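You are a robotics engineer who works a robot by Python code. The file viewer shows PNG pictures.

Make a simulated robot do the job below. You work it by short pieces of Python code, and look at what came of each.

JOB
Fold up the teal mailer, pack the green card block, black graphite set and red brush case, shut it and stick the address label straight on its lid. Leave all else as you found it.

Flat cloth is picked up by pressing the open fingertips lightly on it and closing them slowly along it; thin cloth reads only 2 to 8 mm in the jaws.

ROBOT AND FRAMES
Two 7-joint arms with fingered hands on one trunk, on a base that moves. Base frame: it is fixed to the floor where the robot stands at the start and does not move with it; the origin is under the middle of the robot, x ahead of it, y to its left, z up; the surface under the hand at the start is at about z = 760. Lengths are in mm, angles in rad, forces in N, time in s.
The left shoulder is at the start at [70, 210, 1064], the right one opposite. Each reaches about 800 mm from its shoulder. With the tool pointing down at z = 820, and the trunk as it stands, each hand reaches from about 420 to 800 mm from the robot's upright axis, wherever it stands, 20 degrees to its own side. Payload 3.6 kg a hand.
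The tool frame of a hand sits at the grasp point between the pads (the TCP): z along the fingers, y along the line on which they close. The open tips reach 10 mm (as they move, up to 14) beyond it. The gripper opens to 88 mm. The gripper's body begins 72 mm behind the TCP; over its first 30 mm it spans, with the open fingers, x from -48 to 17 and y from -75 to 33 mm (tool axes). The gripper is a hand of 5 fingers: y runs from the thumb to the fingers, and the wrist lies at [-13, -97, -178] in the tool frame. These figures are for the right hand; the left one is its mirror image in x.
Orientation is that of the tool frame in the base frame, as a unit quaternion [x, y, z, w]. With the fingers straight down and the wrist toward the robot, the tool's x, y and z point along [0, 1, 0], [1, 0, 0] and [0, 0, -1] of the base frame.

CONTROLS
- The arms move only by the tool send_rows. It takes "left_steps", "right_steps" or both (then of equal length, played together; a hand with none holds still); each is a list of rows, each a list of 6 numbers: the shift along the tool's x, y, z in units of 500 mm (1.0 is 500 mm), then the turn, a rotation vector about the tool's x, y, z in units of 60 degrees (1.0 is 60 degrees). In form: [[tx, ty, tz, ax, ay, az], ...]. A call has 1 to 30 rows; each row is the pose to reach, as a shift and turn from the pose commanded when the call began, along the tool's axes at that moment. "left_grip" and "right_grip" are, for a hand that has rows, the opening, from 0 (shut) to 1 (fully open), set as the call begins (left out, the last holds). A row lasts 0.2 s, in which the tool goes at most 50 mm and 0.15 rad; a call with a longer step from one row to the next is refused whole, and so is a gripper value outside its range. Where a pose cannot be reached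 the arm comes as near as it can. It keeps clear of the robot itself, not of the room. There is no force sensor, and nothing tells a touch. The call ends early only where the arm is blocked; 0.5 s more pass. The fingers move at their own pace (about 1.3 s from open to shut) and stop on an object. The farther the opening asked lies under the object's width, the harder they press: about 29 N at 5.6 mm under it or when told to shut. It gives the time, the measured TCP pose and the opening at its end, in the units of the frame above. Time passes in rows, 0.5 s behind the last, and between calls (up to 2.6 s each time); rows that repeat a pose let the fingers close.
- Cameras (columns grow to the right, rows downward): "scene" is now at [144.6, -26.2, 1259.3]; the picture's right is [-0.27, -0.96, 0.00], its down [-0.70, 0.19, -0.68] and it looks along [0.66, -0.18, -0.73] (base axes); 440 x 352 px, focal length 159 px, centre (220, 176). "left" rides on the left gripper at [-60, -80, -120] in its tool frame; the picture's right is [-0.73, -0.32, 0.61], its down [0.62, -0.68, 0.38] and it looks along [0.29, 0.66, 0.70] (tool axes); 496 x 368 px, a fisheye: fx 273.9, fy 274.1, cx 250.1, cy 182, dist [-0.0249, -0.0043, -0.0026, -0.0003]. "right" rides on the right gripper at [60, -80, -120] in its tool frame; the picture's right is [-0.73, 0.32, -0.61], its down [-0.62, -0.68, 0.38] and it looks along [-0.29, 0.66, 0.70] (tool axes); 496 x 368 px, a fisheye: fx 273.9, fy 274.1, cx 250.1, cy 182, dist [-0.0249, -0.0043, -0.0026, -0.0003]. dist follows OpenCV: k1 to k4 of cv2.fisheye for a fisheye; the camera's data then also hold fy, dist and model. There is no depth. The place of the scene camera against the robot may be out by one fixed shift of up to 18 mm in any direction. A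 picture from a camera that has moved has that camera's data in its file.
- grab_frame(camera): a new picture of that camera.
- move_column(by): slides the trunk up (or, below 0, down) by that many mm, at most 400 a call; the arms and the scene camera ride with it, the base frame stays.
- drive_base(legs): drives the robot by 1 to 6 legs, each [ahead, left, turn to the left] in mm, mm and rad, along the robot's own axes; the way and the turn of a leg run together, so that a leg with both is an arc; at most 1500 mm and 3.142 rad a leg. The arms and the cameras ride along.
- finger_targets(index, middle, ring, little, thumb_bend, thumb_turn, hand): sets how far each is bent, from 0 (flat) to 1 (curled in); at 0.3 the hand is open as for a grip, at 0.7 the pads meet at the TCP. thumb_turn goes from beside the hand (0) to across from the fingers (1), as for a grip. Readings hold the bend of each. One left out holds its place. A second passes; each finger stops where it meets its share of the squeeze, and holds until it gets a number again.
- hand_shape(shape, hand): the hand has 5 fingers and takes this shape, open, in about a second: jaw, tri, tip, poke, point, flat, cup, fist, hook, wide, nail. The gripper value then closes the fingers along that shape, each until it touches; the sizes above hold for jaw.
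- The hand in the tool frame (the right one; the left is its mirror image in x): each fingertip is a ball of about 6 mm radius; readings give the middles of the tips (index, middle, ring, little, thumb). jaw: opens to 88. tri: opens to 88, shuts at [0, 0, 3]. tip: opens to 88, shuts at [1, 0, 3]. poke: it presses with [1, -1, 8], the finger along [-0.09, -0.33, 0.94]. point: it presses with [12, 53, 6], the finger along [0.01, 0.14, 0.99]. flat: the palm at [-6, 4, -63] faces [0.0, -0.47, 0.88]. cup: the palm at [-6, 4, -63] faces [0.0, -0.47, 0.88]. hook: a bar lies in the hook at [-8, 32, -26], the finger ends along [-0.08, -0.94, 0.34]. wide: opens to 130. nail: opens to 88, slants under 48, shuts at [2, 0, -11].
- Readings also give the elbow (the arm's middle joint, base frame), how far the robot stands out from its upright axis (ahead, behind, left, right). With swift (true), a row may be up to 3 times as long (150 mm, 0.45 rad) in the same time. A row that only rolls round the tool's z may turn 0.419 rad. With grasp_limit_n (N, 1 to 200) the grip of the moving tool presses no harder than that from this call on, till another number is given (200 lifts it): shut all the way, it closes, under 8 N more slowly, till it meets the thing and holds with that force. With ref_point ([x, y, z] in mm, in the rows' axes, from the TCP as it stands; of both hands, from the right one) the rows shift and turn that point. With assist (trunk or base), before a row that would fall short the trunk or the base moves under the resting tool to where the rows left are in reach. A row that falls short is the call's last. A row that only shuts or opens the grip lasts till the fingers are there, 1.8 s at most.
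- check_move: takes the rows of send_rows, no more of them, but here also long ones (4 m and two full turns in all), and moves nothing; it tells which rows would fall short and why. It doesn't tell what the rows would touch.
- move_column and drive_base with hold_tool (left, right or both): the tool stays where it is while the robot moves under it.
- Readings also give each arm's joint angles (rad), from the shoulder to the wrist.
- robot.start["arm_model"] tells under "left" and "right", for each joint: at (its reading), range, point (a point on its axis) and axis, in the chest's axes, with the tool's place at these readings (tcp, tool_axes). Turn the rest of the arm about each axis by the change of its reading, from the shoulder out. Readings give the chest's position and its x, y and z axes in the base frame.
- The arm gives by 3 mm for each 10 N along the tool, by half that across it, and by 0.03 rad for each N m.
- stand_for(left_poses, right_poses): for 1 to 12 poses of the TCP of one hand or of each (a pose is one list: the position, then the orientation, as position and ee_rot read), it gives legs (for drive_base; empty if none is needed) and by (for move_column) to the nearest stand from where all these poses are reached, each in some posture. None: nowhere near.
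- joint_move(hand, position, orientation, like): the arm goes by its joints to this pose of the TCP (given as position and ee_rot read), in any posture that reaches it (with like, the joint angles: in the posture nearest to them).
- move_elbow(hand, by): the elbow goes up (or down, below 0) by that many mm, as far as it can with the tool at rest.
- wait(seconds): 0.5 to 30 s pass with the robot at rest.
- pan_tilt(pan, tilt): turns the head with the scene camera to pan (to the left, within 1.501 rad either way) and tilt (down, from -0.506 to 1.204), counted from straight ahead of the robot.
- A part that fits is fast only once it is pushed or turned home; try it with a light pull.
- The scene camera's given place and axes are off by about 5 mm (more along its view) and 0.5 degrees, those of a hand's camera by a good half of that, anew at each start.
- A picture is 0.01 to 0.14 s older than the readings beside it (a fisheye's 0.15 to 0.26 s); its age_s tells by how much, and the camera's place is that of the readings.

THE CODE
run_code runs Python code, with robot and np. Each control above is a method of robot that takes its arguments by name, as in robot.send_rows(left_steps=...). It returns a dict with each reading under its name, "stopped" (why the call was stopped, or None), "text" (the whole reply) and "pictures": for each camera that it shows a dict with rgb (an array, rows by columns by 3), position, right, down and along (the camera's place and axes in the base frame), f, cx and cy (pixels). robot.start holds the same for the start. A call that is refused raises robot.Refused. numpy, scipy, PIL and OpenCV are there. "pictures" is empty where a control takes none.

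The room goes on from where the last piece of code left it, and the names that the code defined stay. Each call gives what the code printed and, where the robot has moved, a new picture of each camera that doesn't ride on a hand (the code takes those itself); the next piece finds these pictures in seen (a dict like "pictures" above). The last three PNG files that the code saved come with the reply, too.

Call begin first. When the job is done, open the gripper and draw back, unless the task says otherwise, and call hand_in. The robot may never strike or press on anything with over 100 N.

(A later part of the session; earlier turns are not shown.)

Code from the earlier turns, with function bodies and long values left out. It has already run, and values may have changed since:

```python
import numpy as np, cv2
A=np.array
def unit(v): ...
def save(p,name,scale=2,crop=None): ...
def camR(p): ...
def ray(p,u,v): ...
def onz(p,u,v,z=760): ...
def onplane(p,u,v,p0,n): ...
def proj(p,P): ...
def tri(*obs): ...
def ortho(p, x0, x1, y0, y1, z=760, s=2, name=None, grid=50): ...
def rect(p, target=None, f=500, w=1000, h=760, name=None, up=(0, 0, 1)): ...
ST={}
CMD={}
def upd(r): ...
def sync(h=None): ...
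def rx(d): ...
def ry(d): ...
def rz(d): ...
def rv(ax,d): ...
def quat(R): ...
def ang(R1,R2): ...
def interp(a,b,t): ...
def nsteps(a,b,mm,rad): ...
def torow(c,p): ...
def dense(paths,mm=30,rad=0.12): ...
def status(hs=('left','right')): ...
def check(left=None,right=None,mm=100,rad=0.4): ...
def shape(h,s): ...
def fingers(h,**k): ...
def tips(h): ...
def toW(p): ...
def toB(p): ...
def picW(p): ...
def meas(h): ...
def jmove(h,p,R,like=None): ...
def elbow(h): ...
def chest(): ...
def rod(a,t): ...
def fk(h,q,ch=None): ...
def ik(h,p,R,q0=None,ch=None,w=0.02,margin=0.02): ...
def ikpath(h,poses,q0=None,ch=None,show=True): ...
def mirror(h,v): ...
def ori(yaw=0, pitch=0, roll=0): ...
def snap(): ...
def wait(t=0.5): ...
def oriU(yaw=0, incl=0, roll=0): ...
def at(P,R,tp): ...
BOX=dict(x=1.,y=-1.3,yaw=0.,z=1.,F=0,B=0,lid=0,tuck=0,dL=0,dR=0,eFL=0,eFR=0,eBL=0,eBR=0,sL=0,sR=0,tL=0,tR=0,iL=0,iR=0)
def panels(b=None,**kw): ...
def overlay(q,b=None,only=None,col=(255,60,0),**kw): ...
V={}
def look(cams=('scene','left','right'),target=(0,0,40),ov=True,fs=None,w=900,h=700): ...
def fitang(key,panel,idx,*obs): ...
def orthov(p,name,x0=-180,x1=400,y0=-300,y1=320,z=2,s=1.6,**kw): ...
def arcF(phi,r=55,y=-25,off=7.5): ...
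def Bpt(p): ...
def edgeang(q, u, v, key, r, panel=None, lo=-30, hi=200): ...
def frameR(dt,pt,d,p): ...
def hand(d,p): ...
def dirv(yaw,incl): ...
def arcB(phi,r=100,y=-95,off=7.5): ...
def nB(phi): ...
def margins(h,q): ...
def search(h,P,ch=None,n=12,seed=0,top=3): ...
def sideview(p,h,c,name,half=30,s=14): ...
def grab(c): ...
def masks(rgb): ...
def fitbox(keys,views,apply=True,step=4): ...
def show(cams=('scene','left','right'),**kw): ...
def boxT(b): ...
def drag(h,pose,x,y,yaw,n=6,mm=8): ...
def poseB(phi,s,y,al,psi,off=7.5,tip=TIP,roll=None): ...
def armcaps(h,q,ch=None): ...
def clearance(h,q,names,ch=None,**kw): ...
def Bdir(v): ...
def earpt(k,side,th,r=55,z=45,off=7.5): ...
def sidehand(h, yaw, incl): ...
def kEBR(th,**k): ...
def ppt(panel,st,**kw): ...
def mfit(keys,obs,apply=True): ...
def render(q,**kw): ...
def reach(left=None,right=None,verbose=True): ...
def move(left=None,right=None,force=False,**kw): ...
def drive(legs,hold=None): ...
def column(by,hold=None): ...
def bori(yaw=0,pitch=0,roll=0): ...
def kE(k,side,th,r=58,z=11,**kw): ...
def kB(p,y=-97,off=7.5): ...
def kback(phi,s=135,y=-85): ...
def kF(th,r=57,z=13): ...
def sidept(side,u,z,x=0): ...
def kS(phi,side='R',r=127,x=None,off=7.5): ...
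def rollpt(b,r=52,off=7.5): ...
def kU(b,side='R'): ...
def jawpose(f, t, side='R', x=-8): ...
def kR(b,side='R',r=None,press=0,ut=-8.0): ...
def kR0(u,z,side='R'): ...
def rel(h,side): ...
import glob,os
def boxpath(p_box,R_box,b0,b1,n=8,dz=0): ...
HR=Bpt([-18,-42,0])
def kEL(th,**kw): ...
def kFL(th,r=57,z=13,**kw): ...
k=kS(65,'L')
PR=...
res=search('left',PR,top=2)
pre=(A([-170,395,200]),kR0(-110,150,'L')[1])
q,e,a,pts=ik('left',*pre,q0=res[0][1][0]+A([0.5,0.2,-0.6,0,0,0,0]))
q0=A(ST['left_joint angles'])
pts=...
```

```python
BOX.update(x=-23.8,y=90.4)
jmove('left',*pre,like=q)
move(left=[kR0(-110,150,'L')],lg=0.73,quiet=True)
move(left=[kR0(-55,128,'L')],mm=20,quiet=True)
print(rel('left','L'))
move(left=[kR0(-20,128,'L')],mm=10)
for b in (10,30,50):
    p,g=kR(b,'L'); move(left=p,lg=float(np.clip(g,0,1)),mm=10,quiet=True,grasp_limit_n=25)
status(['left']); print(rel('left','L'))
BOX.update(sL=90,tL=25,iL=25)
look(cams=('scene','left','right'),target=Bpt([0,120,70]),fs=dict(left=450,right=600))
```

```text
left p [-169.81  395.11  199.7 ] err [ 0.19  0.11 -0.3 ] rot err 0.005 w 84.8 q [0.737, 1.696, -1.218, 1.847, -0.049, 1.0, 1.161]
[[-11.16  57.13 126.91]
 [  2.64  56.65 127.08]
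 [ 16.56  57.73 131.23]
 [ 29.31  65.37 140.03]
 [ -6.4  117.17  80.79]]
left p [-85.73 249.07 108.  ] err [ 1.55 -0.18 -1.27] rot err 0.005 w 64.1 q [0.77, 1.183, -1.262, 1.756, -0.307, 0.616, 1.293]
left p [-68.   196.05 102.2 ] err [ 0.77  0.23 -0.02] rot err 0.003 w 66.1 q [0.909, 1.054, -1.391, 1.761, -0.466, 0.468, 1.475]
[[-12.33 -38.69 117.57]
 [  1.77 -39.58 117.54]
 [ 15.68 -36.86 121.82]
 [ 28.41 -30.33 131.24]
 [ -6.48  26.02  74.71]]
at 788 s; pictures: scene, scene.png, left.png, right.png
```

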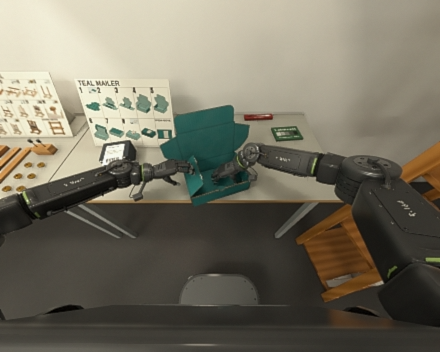

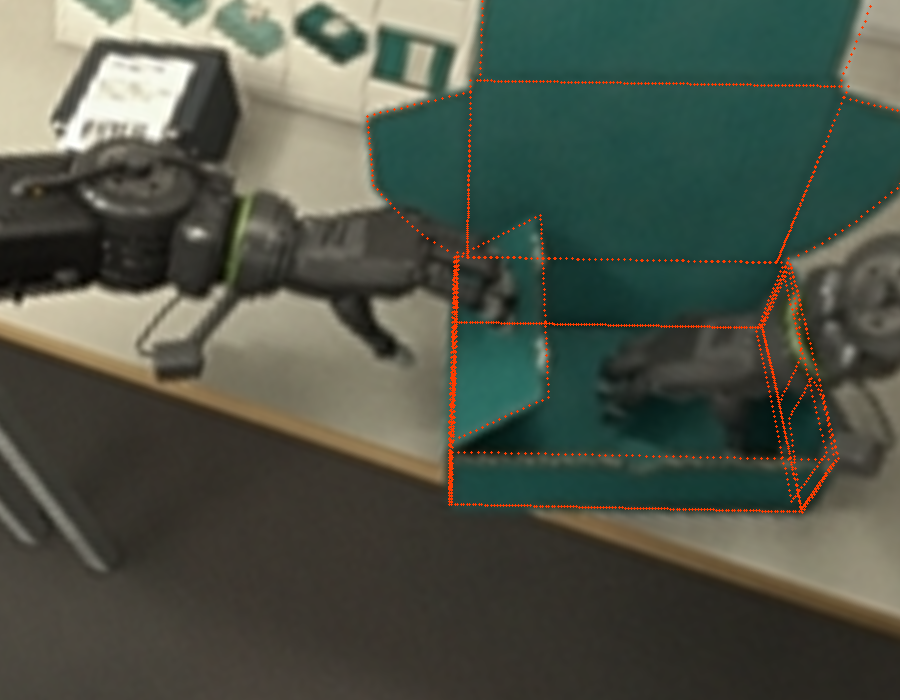

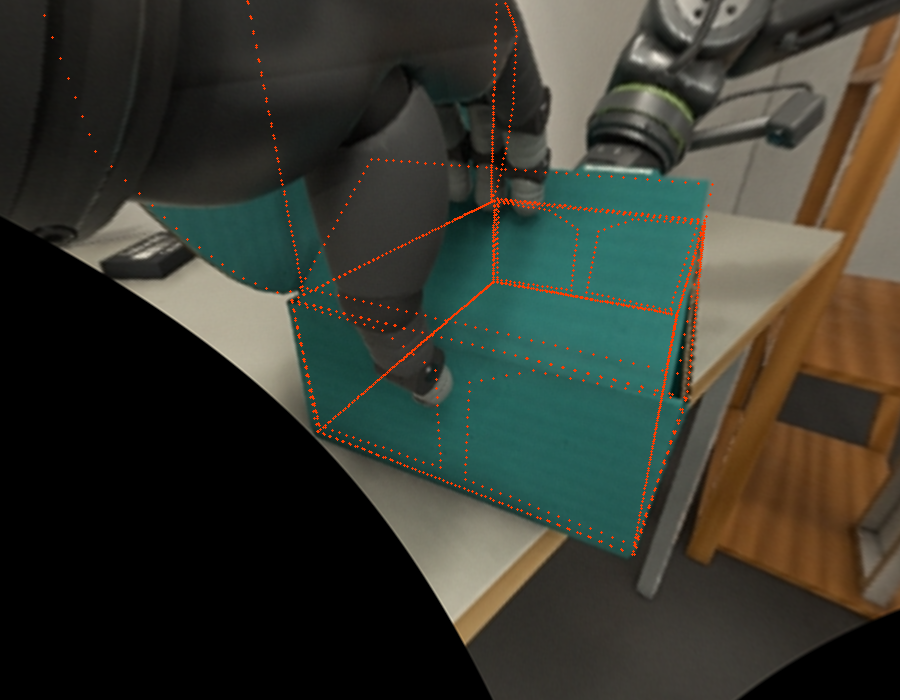

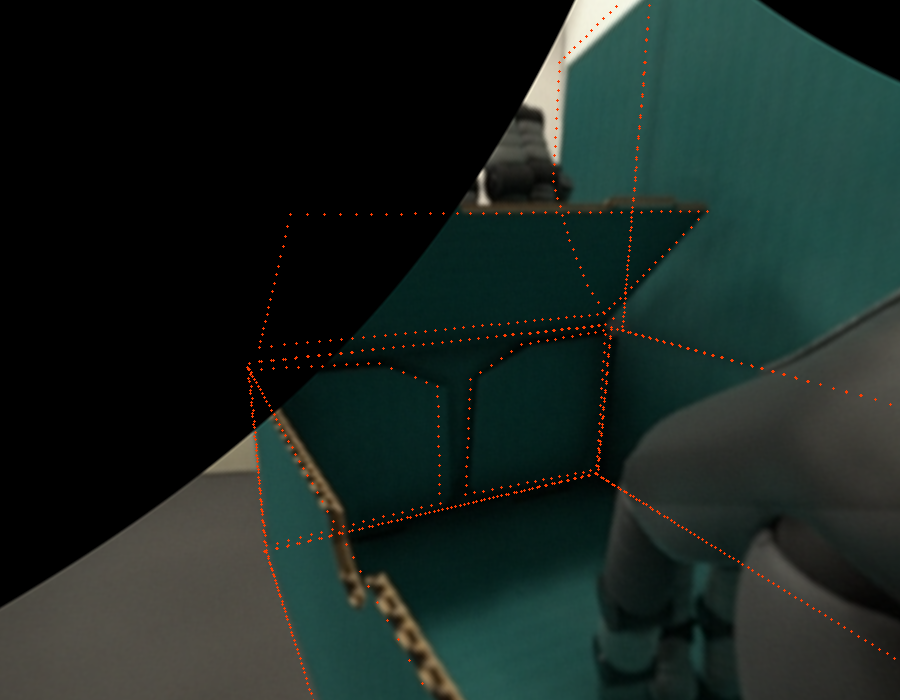

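```python
for b in (70,90,100,110,120):
    p,g=kR(b,'L'); move(left=p,lg=float(np.clip(g,0,1)),mm=8,quiet=True)
status(); print(rel('left','L'))
BOX.update(sL=90,tL=60,iL=60)
look(cams=('scene','left','right'),target=Bpt([0,100,50]),fs=dict(left=450,right=600))
```

```text
left p [-63.99 178.56  55.7 ] err [-0.78 -1.18 -0.25] rot err 0.006 w 51.8 q [1.403, 0.878, -1.998, 1.742, -0.813, 0.272, 1.995]
right p [-28.41  46.28  11.6 ] err [0.05 1.95 8.1 ] rot err 0.011 w 77.1 q [1.21, 0.457, -1.696, 1.29, -1.248, 0.749, 2.155]
[[-13.92 -53.53  58.06]
 [ -0.02 -53.63  58.09]
 [ 15.08 -52.22  60.91]
 [ 26.88 -50.82  71.21]
 [ -9.03   6.92  41.43]]
at 793 s; pictures: scene, scene.png, left.png, right.png
```

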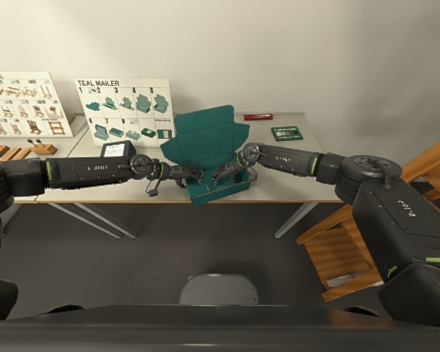

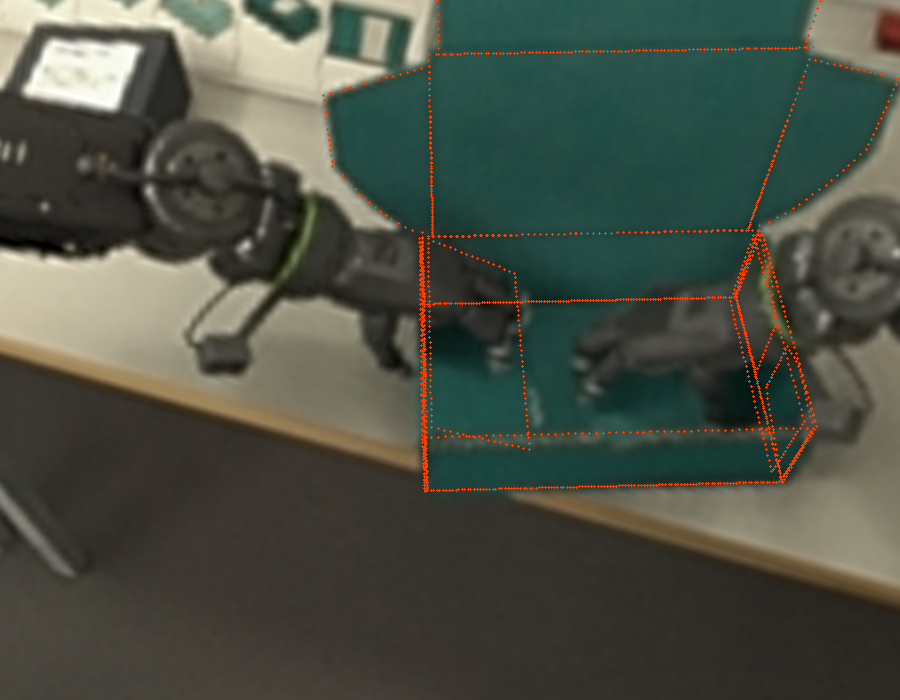

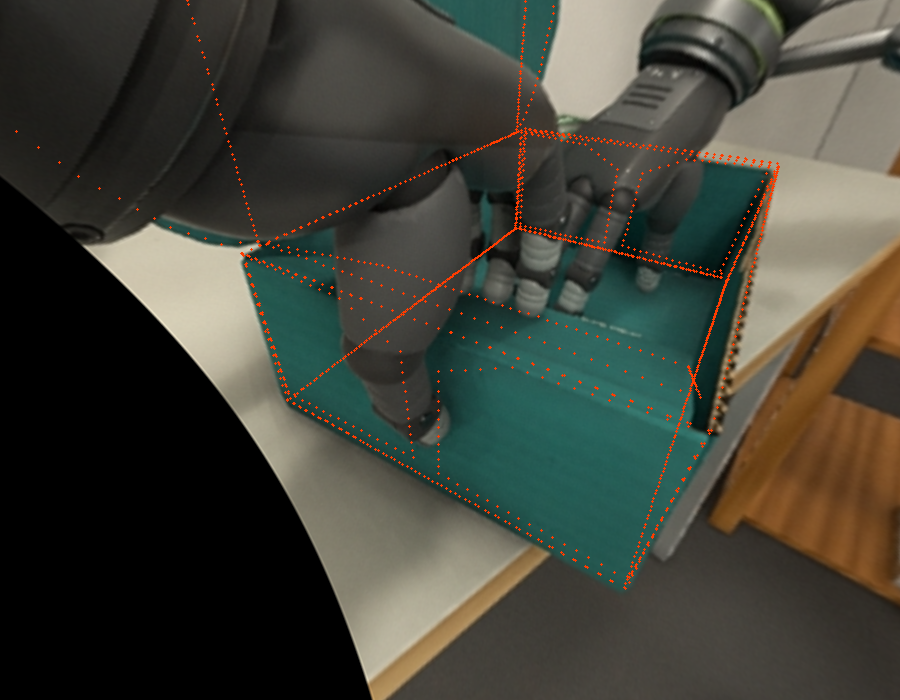

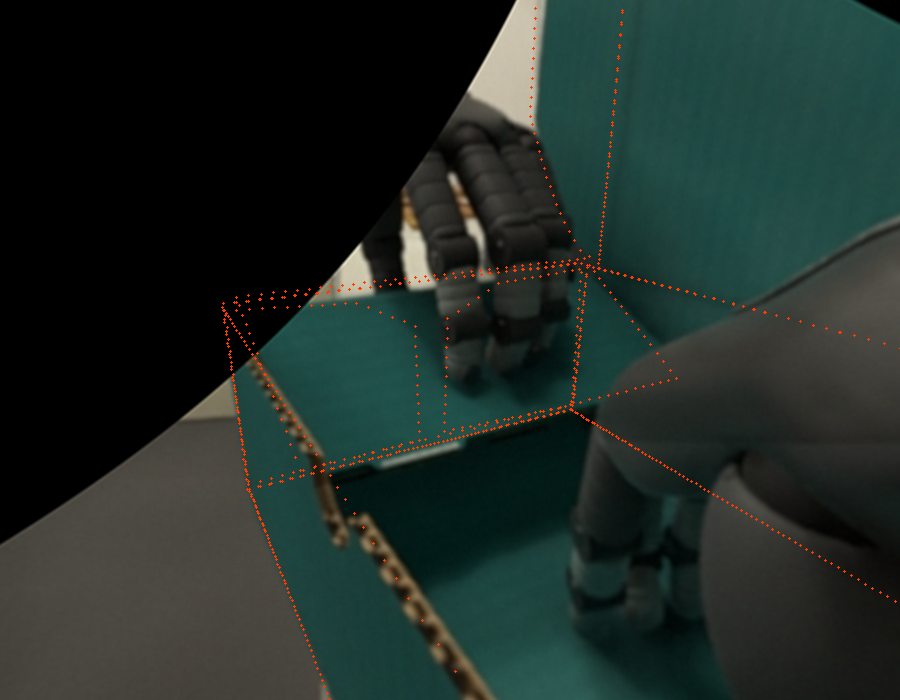

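```python
for b in (130,140,150,160):
    p,g=kR(b,'L'); p=(A([p[0][0],p[0][1],max(p[0][2],43)]),p[1]); move(left=p,lg=float(np.clip(g,0,1)),mm=6,quiet=True)
    print(b,round(g,2),ST['left_grip_width'],(meas('left')[0]-CMD['left'][0]))
status(); print(rel('left','L'))
BOX.update(sL=90,tL=80,iL=80)
look(cams=('left','right'),target=Bpt([0,100,30]),fs=dict(left=450,right=800))
```

```text
130 0.51 40.0 [-1.23 -0.96 -1.08]
140 0.45 39.4 [ 0.09 -2.3  -0.28]
150 0.37 34.2 [-0.18 -1.78 -0.36]
160 0.29 23.5 [-0.8   1.04 -0.6 ]
left p [-67.56 191.05  42.4 ] err [-0.8   1.04 -0.6 ] rot err 0.003 w 23.5 q [1.744, 0.634, -2.443, 1.744, -0.895, 0.197, 2.337]
right p [-28.49  46.49  11.5 ] err [-0.02  2.17  8.  ] rot err 0.011 w 77.0 q [1.208, 0.459, -1.695, 1.292, -1.246, 0.749, 2.154]
[[-13.43 -27.07  36.87]
 [  0.37 -27.27  37.04]
 [ 14.78 -27.68  39.02]
 [ 26.29 -27.9   48.6 ]
 [ -9.12   2.73  38.43]]
at 797 s; pictures: scene, left.png, right.png
```

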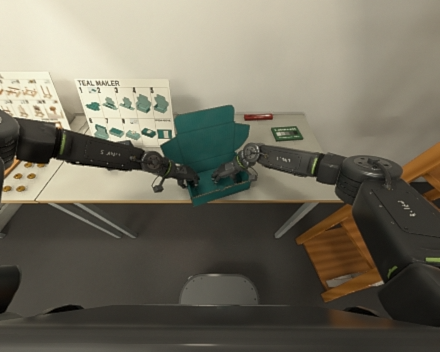

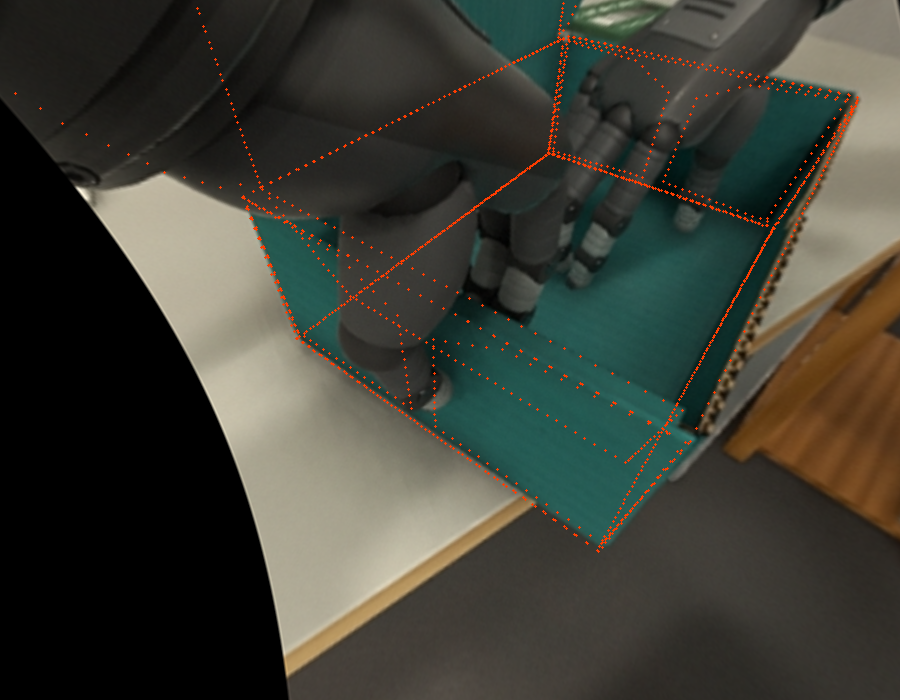

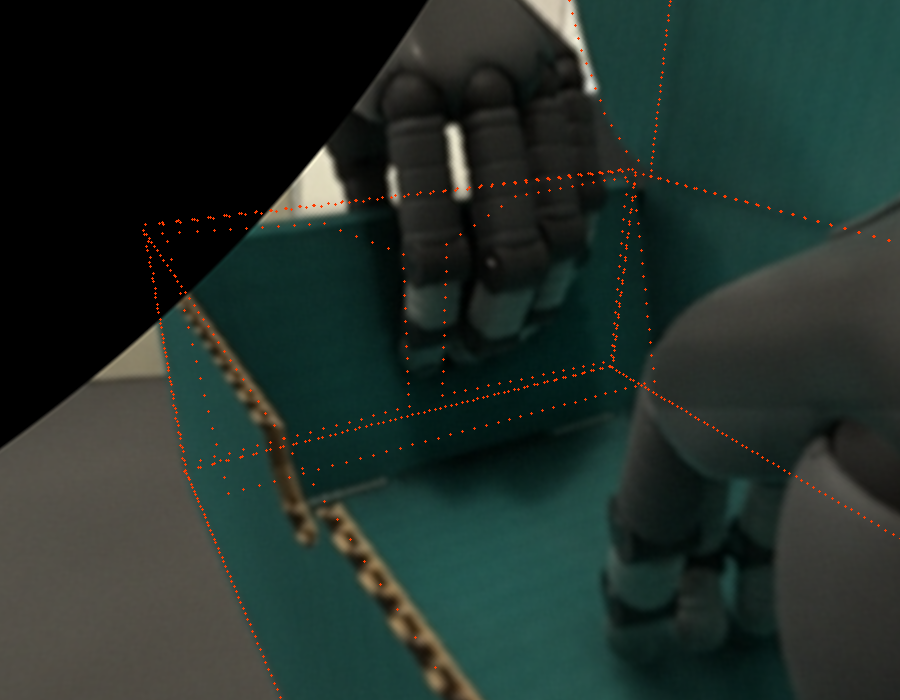

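```python
move(left=(sidept('L',8,40,-8),bori(-90,0)),lg=0.15,grasp_limit_n=35,mm=3); print(rel('left','L'))
move(left=(sidept('L',4.5,40,-8),bori(-90,0)),lg=0,grasp_limit_n=35,mm=3); wait(0.6); print(rel('left','L'))
BOX.update(sL=90,tL=90,iL=90)
look(cams=('left','right'),target=Bpt([0,100,30]),fs=dict(left=450,right=800))
```

```text
left p [-68.41 191.46  42.7 ] err [-0.73 -1.21 -0.3 ] rot err 0.003 w 19.6 q [1.744, 0.642, -2.442, 1.749, -0.895, 0.199, 2.33]
[[-14.12 -26.39  37.2 ]
 [ -0.92 -26.12  37.62]
 [ 13.58 -25.75  39.75]
 [ 25.96 -24.87  49.78]
 [ -9.86   2.2   38.19]]
left p [-67.13 192.8   43.2 ] err [ 1.7  -3.17  0.2 ] rot err 0.005 w 18.1 q [1.742, 0.653, -2.435, 1.749, -0.895, 0.204, 2.321]
[[-13.5  -24.78  37.07]
 [  1.5  -25.81  37.29]
 [ 15.1  -24.72  40.3 ]
 [ 28.19 -23.21  50.  ]
 [ -8.94   2.52  38.75]]
at 799 s; pictures: scene, left.png, right.png
```

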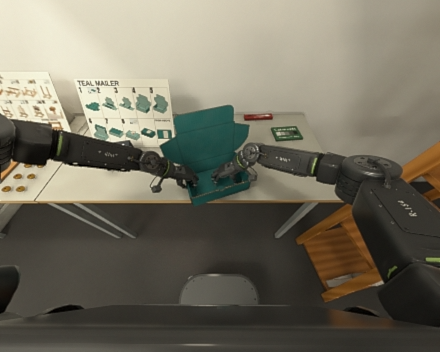

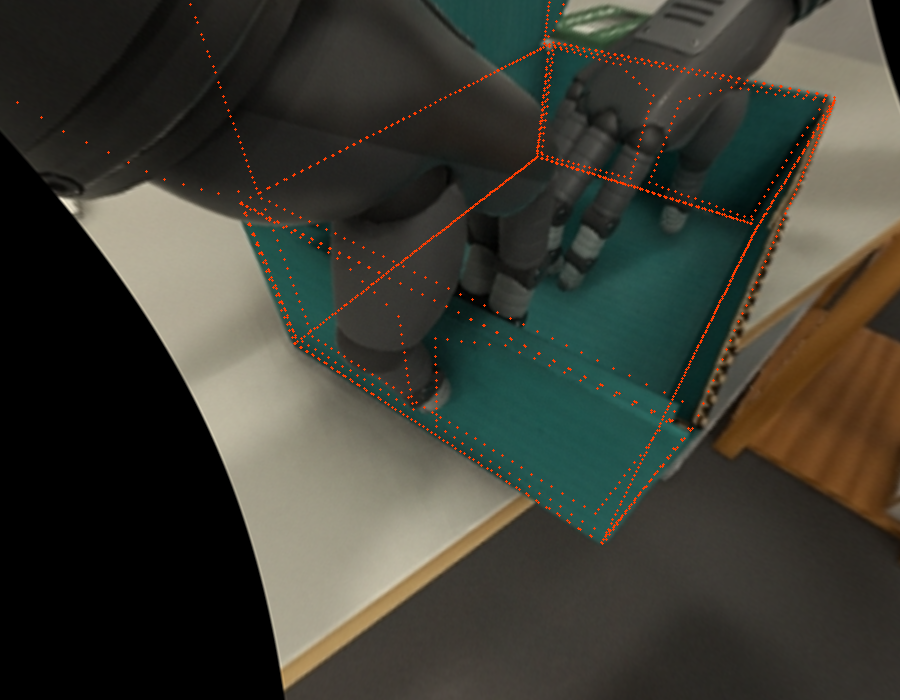

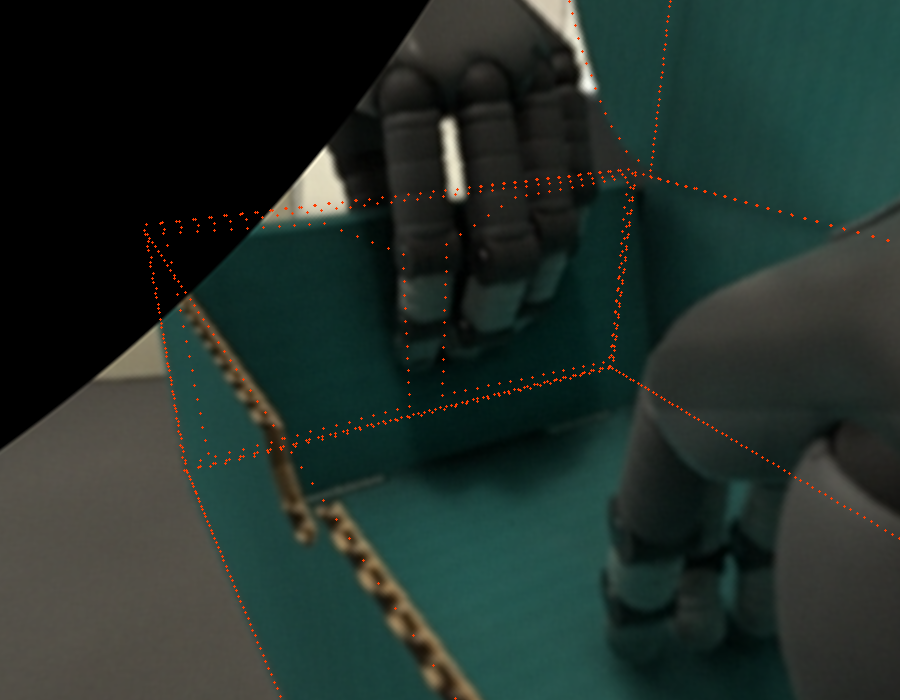

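```python
for pt in (5,10,15):
    move(left=(sidept('L',4,40,-8),bori(-90,pt)),mm=3,rad=0.03); print(rel('left','L')[[0,1,4]])
look(cams=('left','right'),target=Bpt([0,100,30]),fs=dict(left=450,right=800))
```

```text
left p [-69.17 194.09  42.7 ] err [-0.18 -2.36 -0.3 ] rot err 0.008 w 18.2 q [1.637, 0.759, -2.304, 1.752, -0.885, 0.229, 2.201]
[[ -9.59 -24.04  38.58]
 [  0.62 -24.02  37.48]
 [ -9.07   2.71  38.01]]
left p [-69.31 195.32  43.2 ] err [-0.32 -1.14  0.2 ] rot err 0.007 w 16.8 q [1.503, 0.848, -2.145, 1.74, -0.846, 0.262, 2.066]
[[-13.18 -20.79  40.12]
 [  1.21 -22.31  40.05]
 [ -9.73   2.47  37.39]]
left p [-68.04 196.56  42.  ] err [ 0.95  0.11 -1.  ] rot err 0.006 w 15.5 q [1.354, 0.913, -1.976, 1.726, -0.787, 0.298, 1.916]
[[-12.8  -19.88  39.89]
 [  1.5  -18.96  40.8 ]
 [ -8.24   3.23  35.81]]
at 802 s; pictures: scene, left.png, right.png
```

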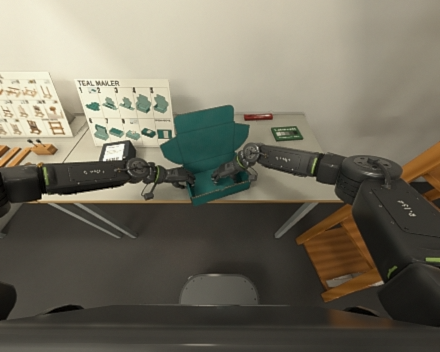

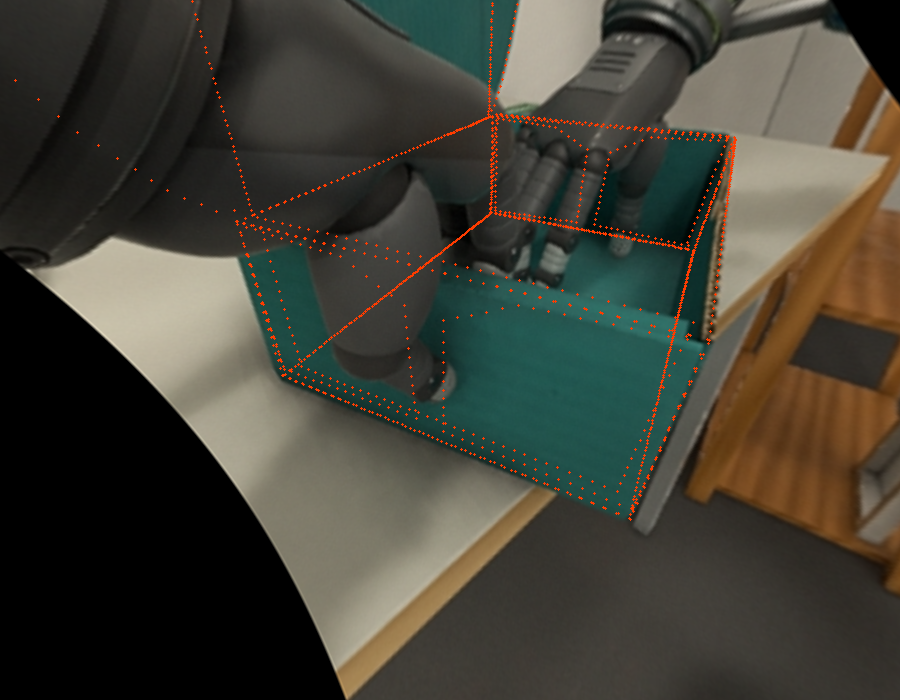

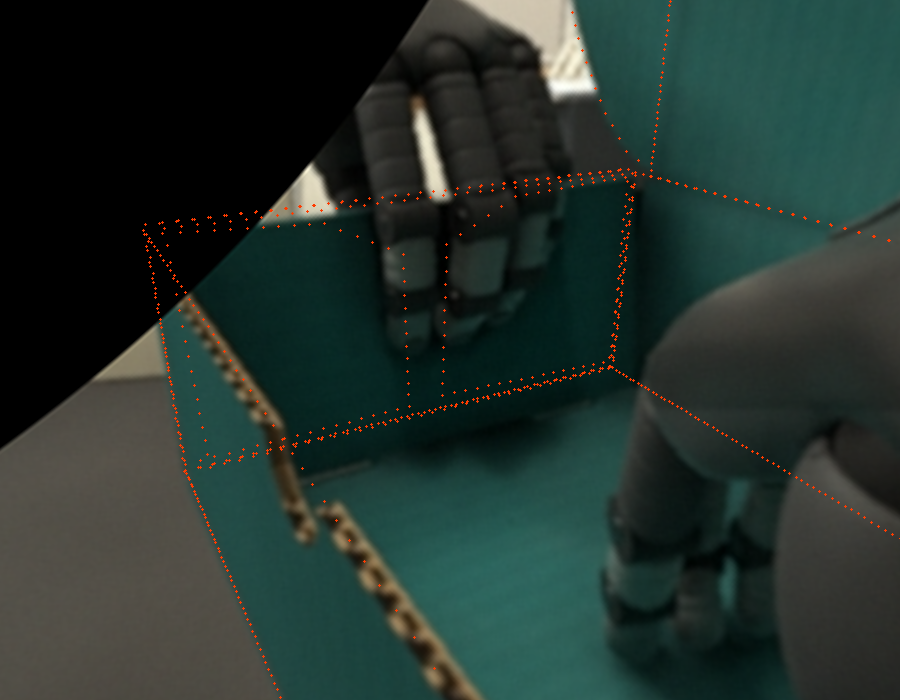

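```python
for pt in (20,25):
    move(left=(sidept('L',3.5,39.5,-8),bori(-90,pt)),mm=3,rad=0.03); print(rel('left','L')[[0,1,4]])
look(cams=('left','right'),target=Bpt([0,100,30]),fs=dict(left=450,right=800))
```

```text
left p [-68.53 196.62  42.7 ] err [ 0.62 -0.3   0.2 ] rot err 0.006 w 15.0 q [1.185, 0.955, -1.789, 1.702, -0.695, 0.346, 1.742]
[[-12.25 -14.53  41.37]
 [  1.95 -15.4   42.61]
 [ -8.59   1.91  37.48]]
left p [-69.55 196.56  42.6 ] err [-0.4  -0.37  0.1 ] rot err 0.018 w 11.6 q [1.051, 0.97, -1.641, 1.676, -0.606, 0.398, 1.595]
[[-11.58 -13.96  42.13]
 [  0.82 -14.26  42.4 ]
 [ -8.96   1.67  36.2 ]]
at 804 s; pictures: scene, left.png, right.png
```

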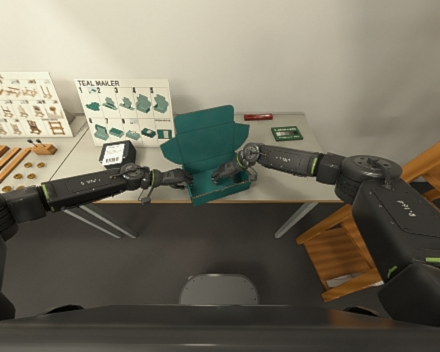

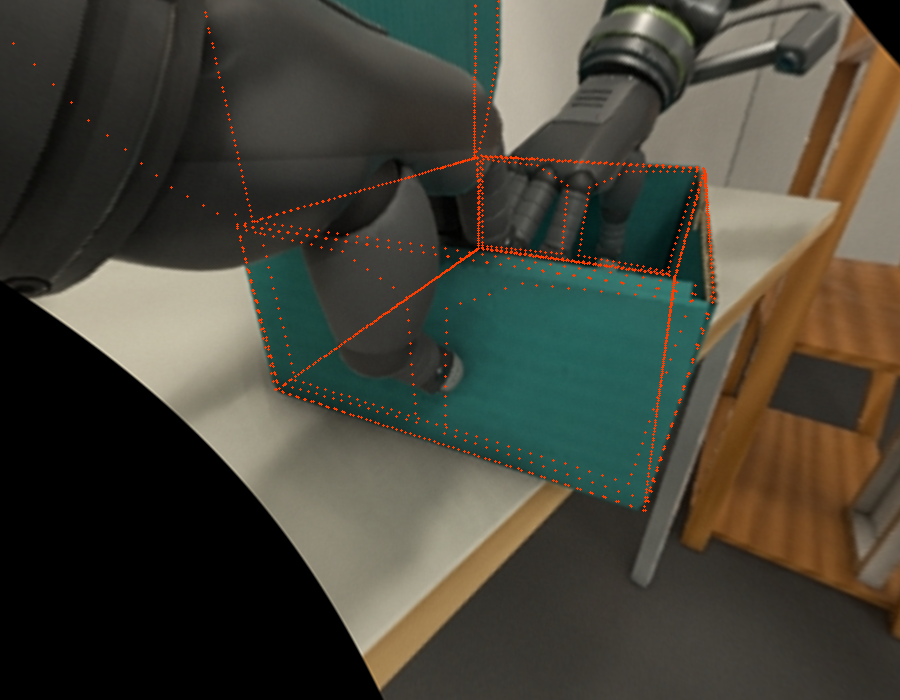

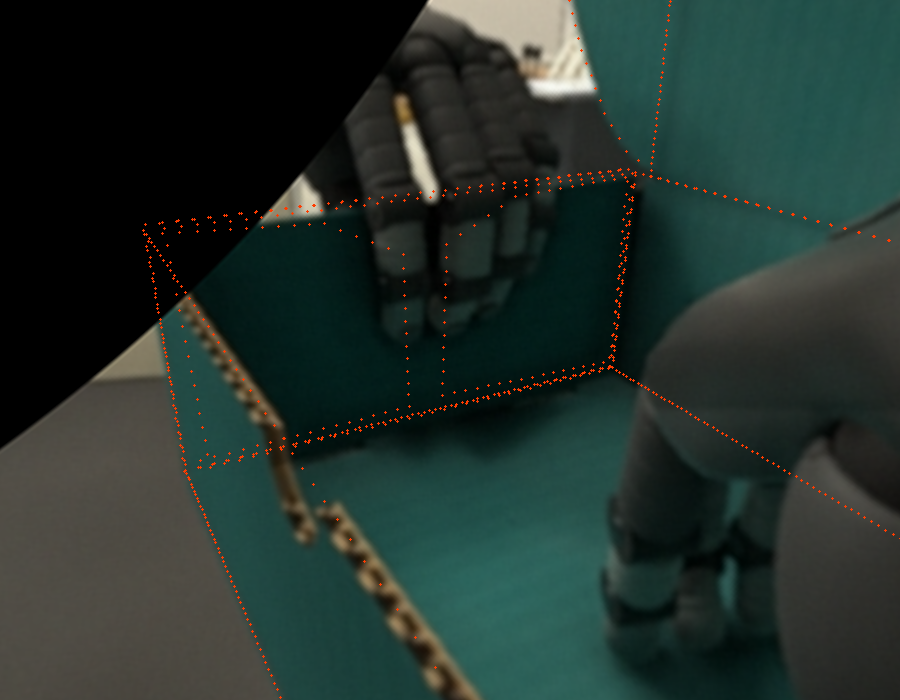

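```python
move(left=(sidept('L',4,38.5,-8),bori(-90,8)),mm=3,rad=0.04); print(rel('left','L')[[0,1,4]])
move(left=CMD['left'],lg=0.35); wait(0.7)
move(left=[(sidept('L',4,100,-12),bori(-90,8)),(sidept('L',-25,130,-15),bori(-85,8))],mm=20,lg=0.5)
wait(0.5)
look(cams=('scene','left','right'),target=Bpt([0,105,25]),fs=dict(left=450,right=1000),ov=False)
```

```text
left p [-68.62 196.74  43.2 ] err [0.37 0.29 1.7 ] rot err 0.006 w 9.9 q [1.55, 0.82, -2.199, 1.74, -0.867, 0.255, 2.117]
[[-12.91 -13.71  38.89]
 [  1.79 -14.73  40.03]
 [ -8.02   2.26  38.42]]
left p [-69.2  196.92  41.3 ] err [-0.21  0.46 -0.2 ] rot err 0.006 w 29.8 q [1.55, 0.819, -2.204, 1.74, -0.867, 0.25, 2.119]
left p [-84.94 220.31 132.7 ] err [ 0.16 -1.26 -0.3 ] rot err 0.007 w 43.3 q [1.995, 0.925, -2.468, 2.004, -0.934, 0.23, 2.391]
at 811 s; pictures: scene, scene.png, left.png, right.png
```

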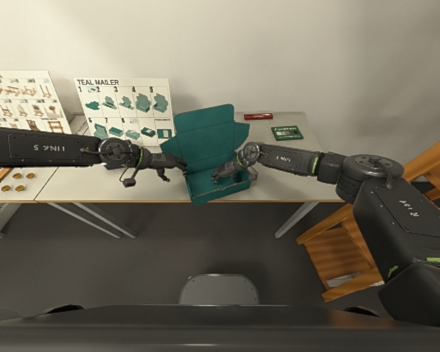

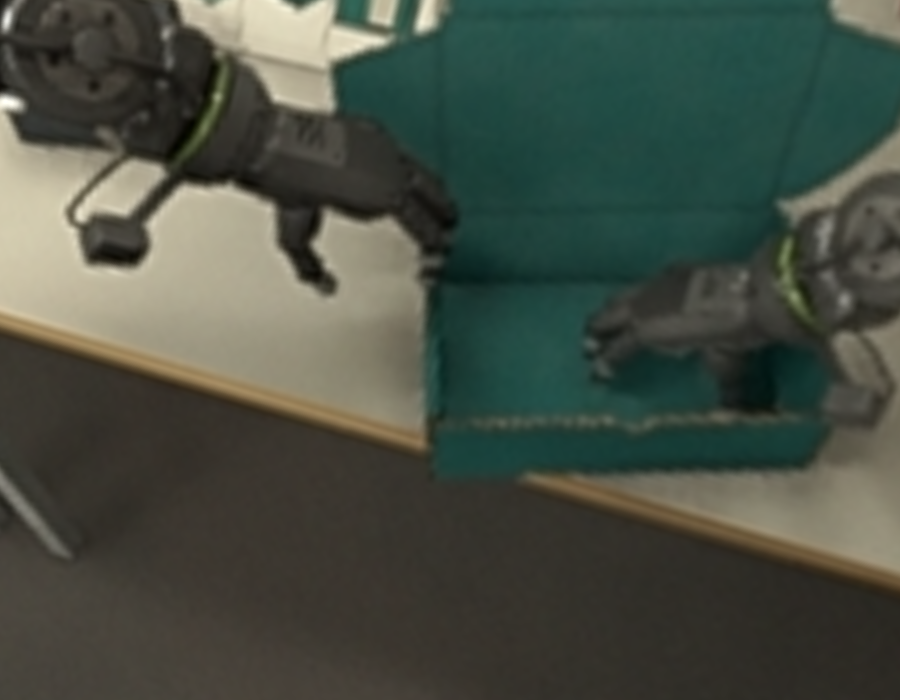

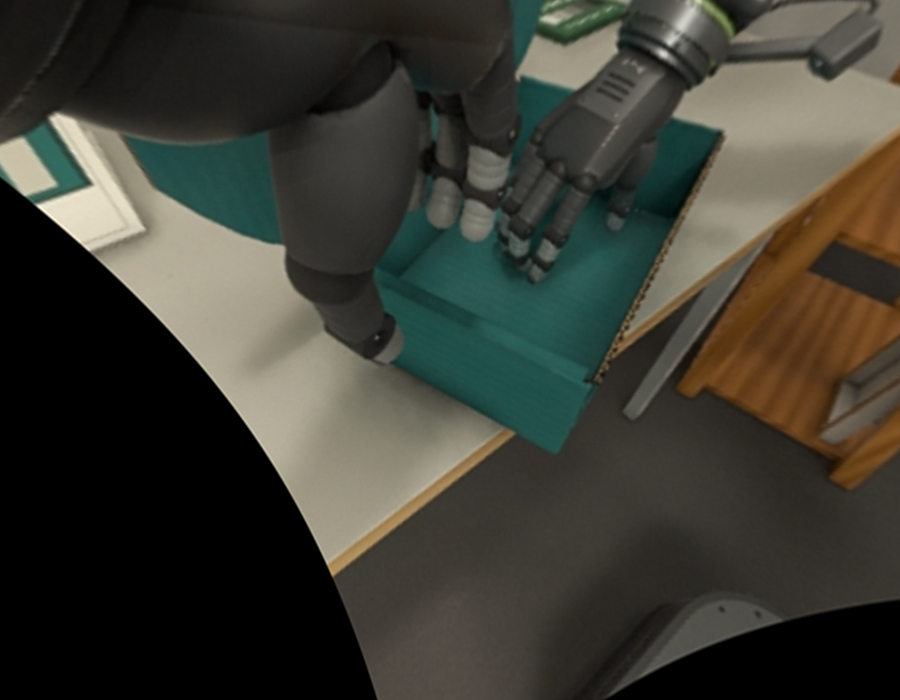

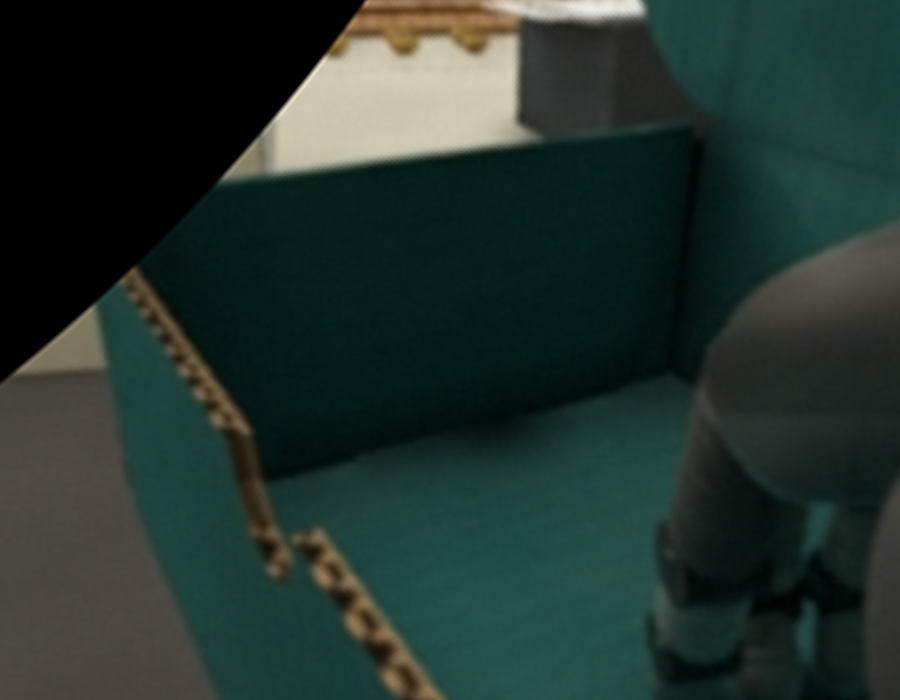

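```python
BOX.update(sL=90,tL=90,iL=90,eFL=90,eBL=90,eFR=90,F=89,B=88)
move(right=[(HR+A([0,0,25]),bori(70)),(HR+A([0,0,110]),bori(70)),(sidept('R',3.5,112,-14),bori(88,5))],mm=25,quiet=True)
move(left=(sidept('L',3.5,112,-8),bori(-90,5)),right=CMD['right'],rg=0.45,lg=0.45,quiet=True)
b0=[BOX['x'],BOX['y'],BOX['yaw']]; b1=[15,40,0]
PLs=boxpath([-8,115.5,46],ori(-90,5),b0,b1,8,dz=4); PRs=boxpath([-14,-115.5,46],ori(88,5),b0,b1,8,dz=4)
print(reach(left=[(sidept('L',3.5,46,-8),bori(-90,5))]+PLs,right=[(sidept('R',3.5,46,-14),bori(88,5))]+PRs))
move(left=(sidept('L',3.5,46,-8),bori(-90,5)),right=(sidept('R',3.5,46,-14),bori(88,5)),mm=20)
move(left=CMD['left'],right=CMD['right'],lg=0,rg=0,grasp_limit_n=20); wait(0.5)
print(rel('left','L')[[0,1,4]],rel('right','R')[[0,1,4]])
```

```text
True
left p [-68.08 196.26  49.1 ] err [ 1.08 -0.66  0.1 ] rot err 0.007 w 39.4 q [1.681, 0.768, -2.33, 1.778, -0.894, 0.223, 2.236]
right p [  0.79 -25.03  50.8 ] err [ 0.02 -1.7   1.8 ] rot err 0.002 w 39.3 q [1.225, 0.478, -1.536, 1.025, -1.007, 1.196, 1.585]
left p [-68.23 195.88  49.2 ] err [ 0.93 -1.05  0.2 ] rot err 0.003 w 1.8 q [1.681, 0.766, -2.328, 1.778, -0.895, 0.227, 2.236]
right p [  0.6 -24.9  50.6] err [-0.16 -1.58  1.6 ] rot err 0.005 w 7.2 q [1.225, 0.478, -1.536, 1.023, -1.009, 1.196, 1.585]
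[[-13.68  -9.1   42.87]
 [  2.42 -10.18  44.64]
 [ -7.76   7.26  41.85]] [[-17.06   8.19  45.42]
 [ -5.93   8.77  45.49]
 [-15.29  -7.17  44.8 ]]
at 819 s; pictures: scene
```

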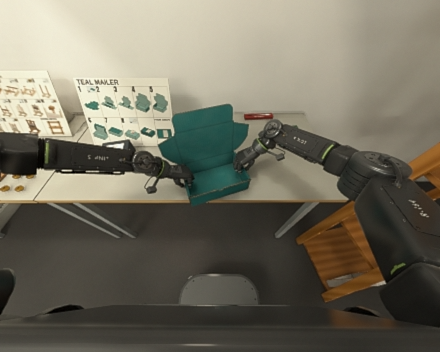

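```python
move(left=[(CMD['left'][0]+A([0,0,4]),CMD['left'][1])]+PLs,right=[(CMD['right'][0]+A([0,0,4]),CMD['right'][1])]+PRs,mm=10,rad=0.05)
BOX.update(x=b1[0],y=b1[1],yaw=b1[2])
move(left=(sidept('L',3.5,46,-8),bori(-90,5)),right=(sidept('R',3.5,46,-14),bori(88,5)),mm=4,quiet=True)
move(left=CMD['left'],right=CMD['right'],lg=0.5,rg=0.5,quiet=True); wait(0.6)
move(left=[(sidept('L',3.5,110,-8),bori(-90,5)),(sidept('L',-90,170,-40),bori(-70,10))],right=[(sidept('R',3.5,110,-14),bori(88,5)),(sidept('R',-90,170,-40),bori(80,10))],mm=25)
wait(0.5)
look(target=Bpt([0,0,50]),fs=dict(left=520,right=520))
fitbox(['x','y','yaw','lid'],[V['left'],V['scene'],V['right']]); show()
```

```text
left p [  6.47 155.42  51.9 ] err [-0.53 -0.08 -1.1 ] rot err 0.007 w 0.0 q [1.438, 0.525, -1.948, 1.213, -0.71, 0.778, 1.768]
right p [  0.85 -75.08  52.7 ] err [-0.15  0.42 -0.3 ] rot err 0.012 w 3.6 q [1.208, 0.703, -1.539, 1.25, -1.037, 0.969, 1.836]
left p [-25.19 249.85 174.1 ] err [-0.19  0.85  1.1 ] rot err 0.004 w 43.5 q [1.791, 1.0, -2.07, 1.737, -0.812, 0.609, 2.169]
right p [ -24.69 -170.23  172.4 ] err [ 0.31 -1.23 -0.6 ] rot err 0.006 w 42.4 q [1.332, 1.073, -1.442, 1.52, -0.934, 1.073, 1.957]
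{'x': 16.6, 'y': 43.3, 'yaw': -0.2, 'lid': -1.2} 11841
at 828 s; pictures: scene, scene.png, left.png, right.png
```

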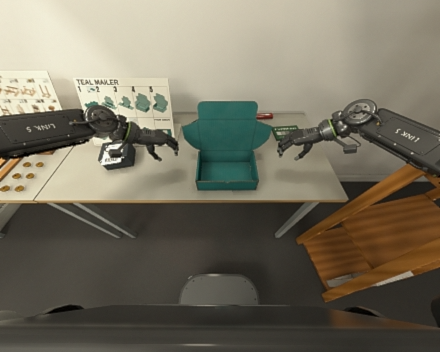

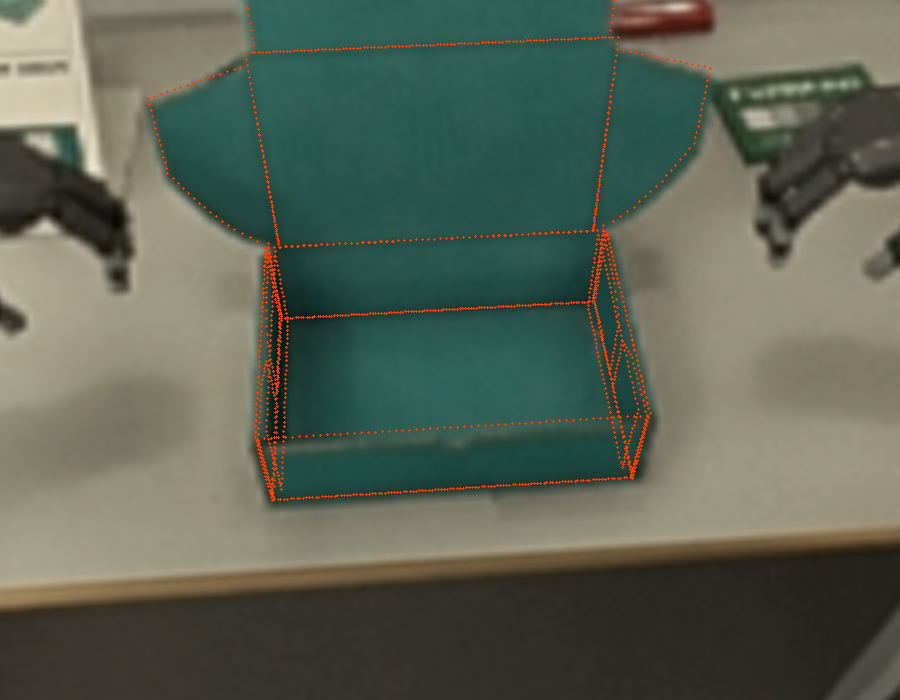

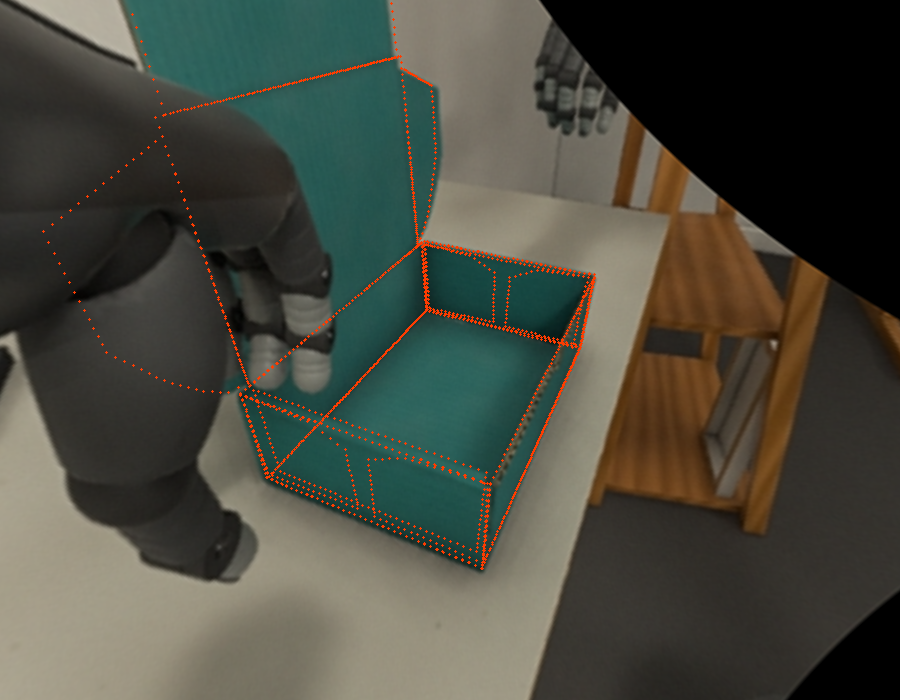

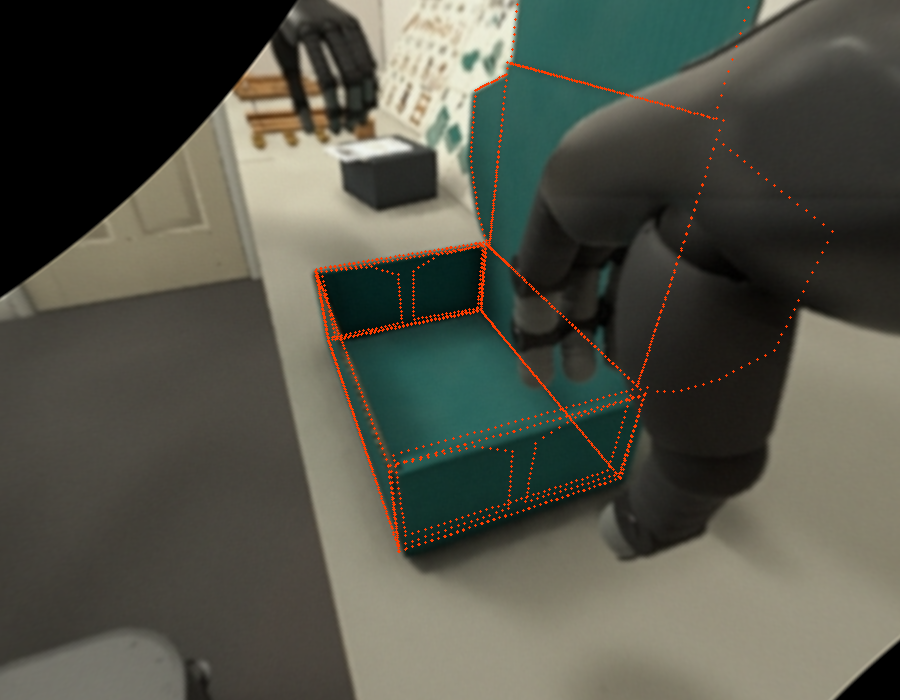

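```python
r=upd(robot.wait(seconds=0.5)); print(r['text'])
for h in('left','right'):
    P_,Q,pts=fk(h,A(ST[h+'_joint angles'])); print(h,pts.round(0),np.linalg.norm(pts[3]-pts[1]),np.linalg.norm(pts[5]-pts[3]))
print(chest()[0])
```

```text
time_s: 829.0
left_position: [456.5, -136.9, 934.2]
left_ee_rot: [0.967, 0.238, 0.021, 0.085]
left_grip_width: 43.5
left_shape: jaw
left_bend: [0.5, 0.5, 0.5, 0.5, 0.51, 1.0]
left_fingertips: [[-5.1, 27.5, 3.2], [9.8, 28.1, 3.1], [23.0, 27.9, -0.2], [36.0, 29.8, -10.8], [0.1, -28.7, 3.0]]
left_joint angles: [1.791, 0.998, -2.07, 1.735, -0.812, 0.611, 2.169]
left_elbow: [157.0, 102.9, 1185.0]
right_position: [512.8, -553.0, 932.6]
right_ee_rot: [0.02, 0.996, 0.086, -0.001]
right_grip_width: 42.4
right_shape: jaw
right_bend: [0.5, 0.5, 0.5, 0.5, 0.52, 1.0]
right_fingertips: [[5.8, 27.9, 3.8], [-9.4, 28.6, 3.9], [-23.3, 27.8, 0.0], [-36.0, 30.3, -11.0], [0.4, -29.6, 2.8]]
right_joint angles: [1.332, 1.073, -1.442, 1.52, -0.934, 1.072, 1.958]
right_elbow: [259.8, -815.3, 1120.2]
trunk travel left (down, up): [-694.0, 246.0]
robot x, y, heading: [-39.8, -381.3, 0.13]
stands out: [576.0, 267.0, 529.0, 531.0]
chest position: [-34.2, -382.0, 1158.1]
chest axes: [[0.9913, 0.1317, -0.0029], [-0.1317, 0.9913, 0.0002], [0.0029, 0.0002, 1.0]]
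head pan, tilt: [0.0, 0.949]
left [[-477.  215.  398.]
 [-477.  283.  398.]
 [-428.  360.  409.]
 [-291.  527.  425.]
 [-204.  492.  397.]
 [ -60.  372.  334.]
 [ -46.  334.  296.]] 308.12700764121973 292.7278324844308
right [[-478.  -70.  398.]
 [-478. -138.  398.]
 [-435. -219.  388.]
 [-310. -394.  361.]
 [-214. -380.  350.]
 [ -36. -295.  333.]
 [ -29. -256.  295.]] 308.22092036973606 292.6786162575937
[-544.48   71.84  398.1 ]
at 829 s; pictures: scene
```

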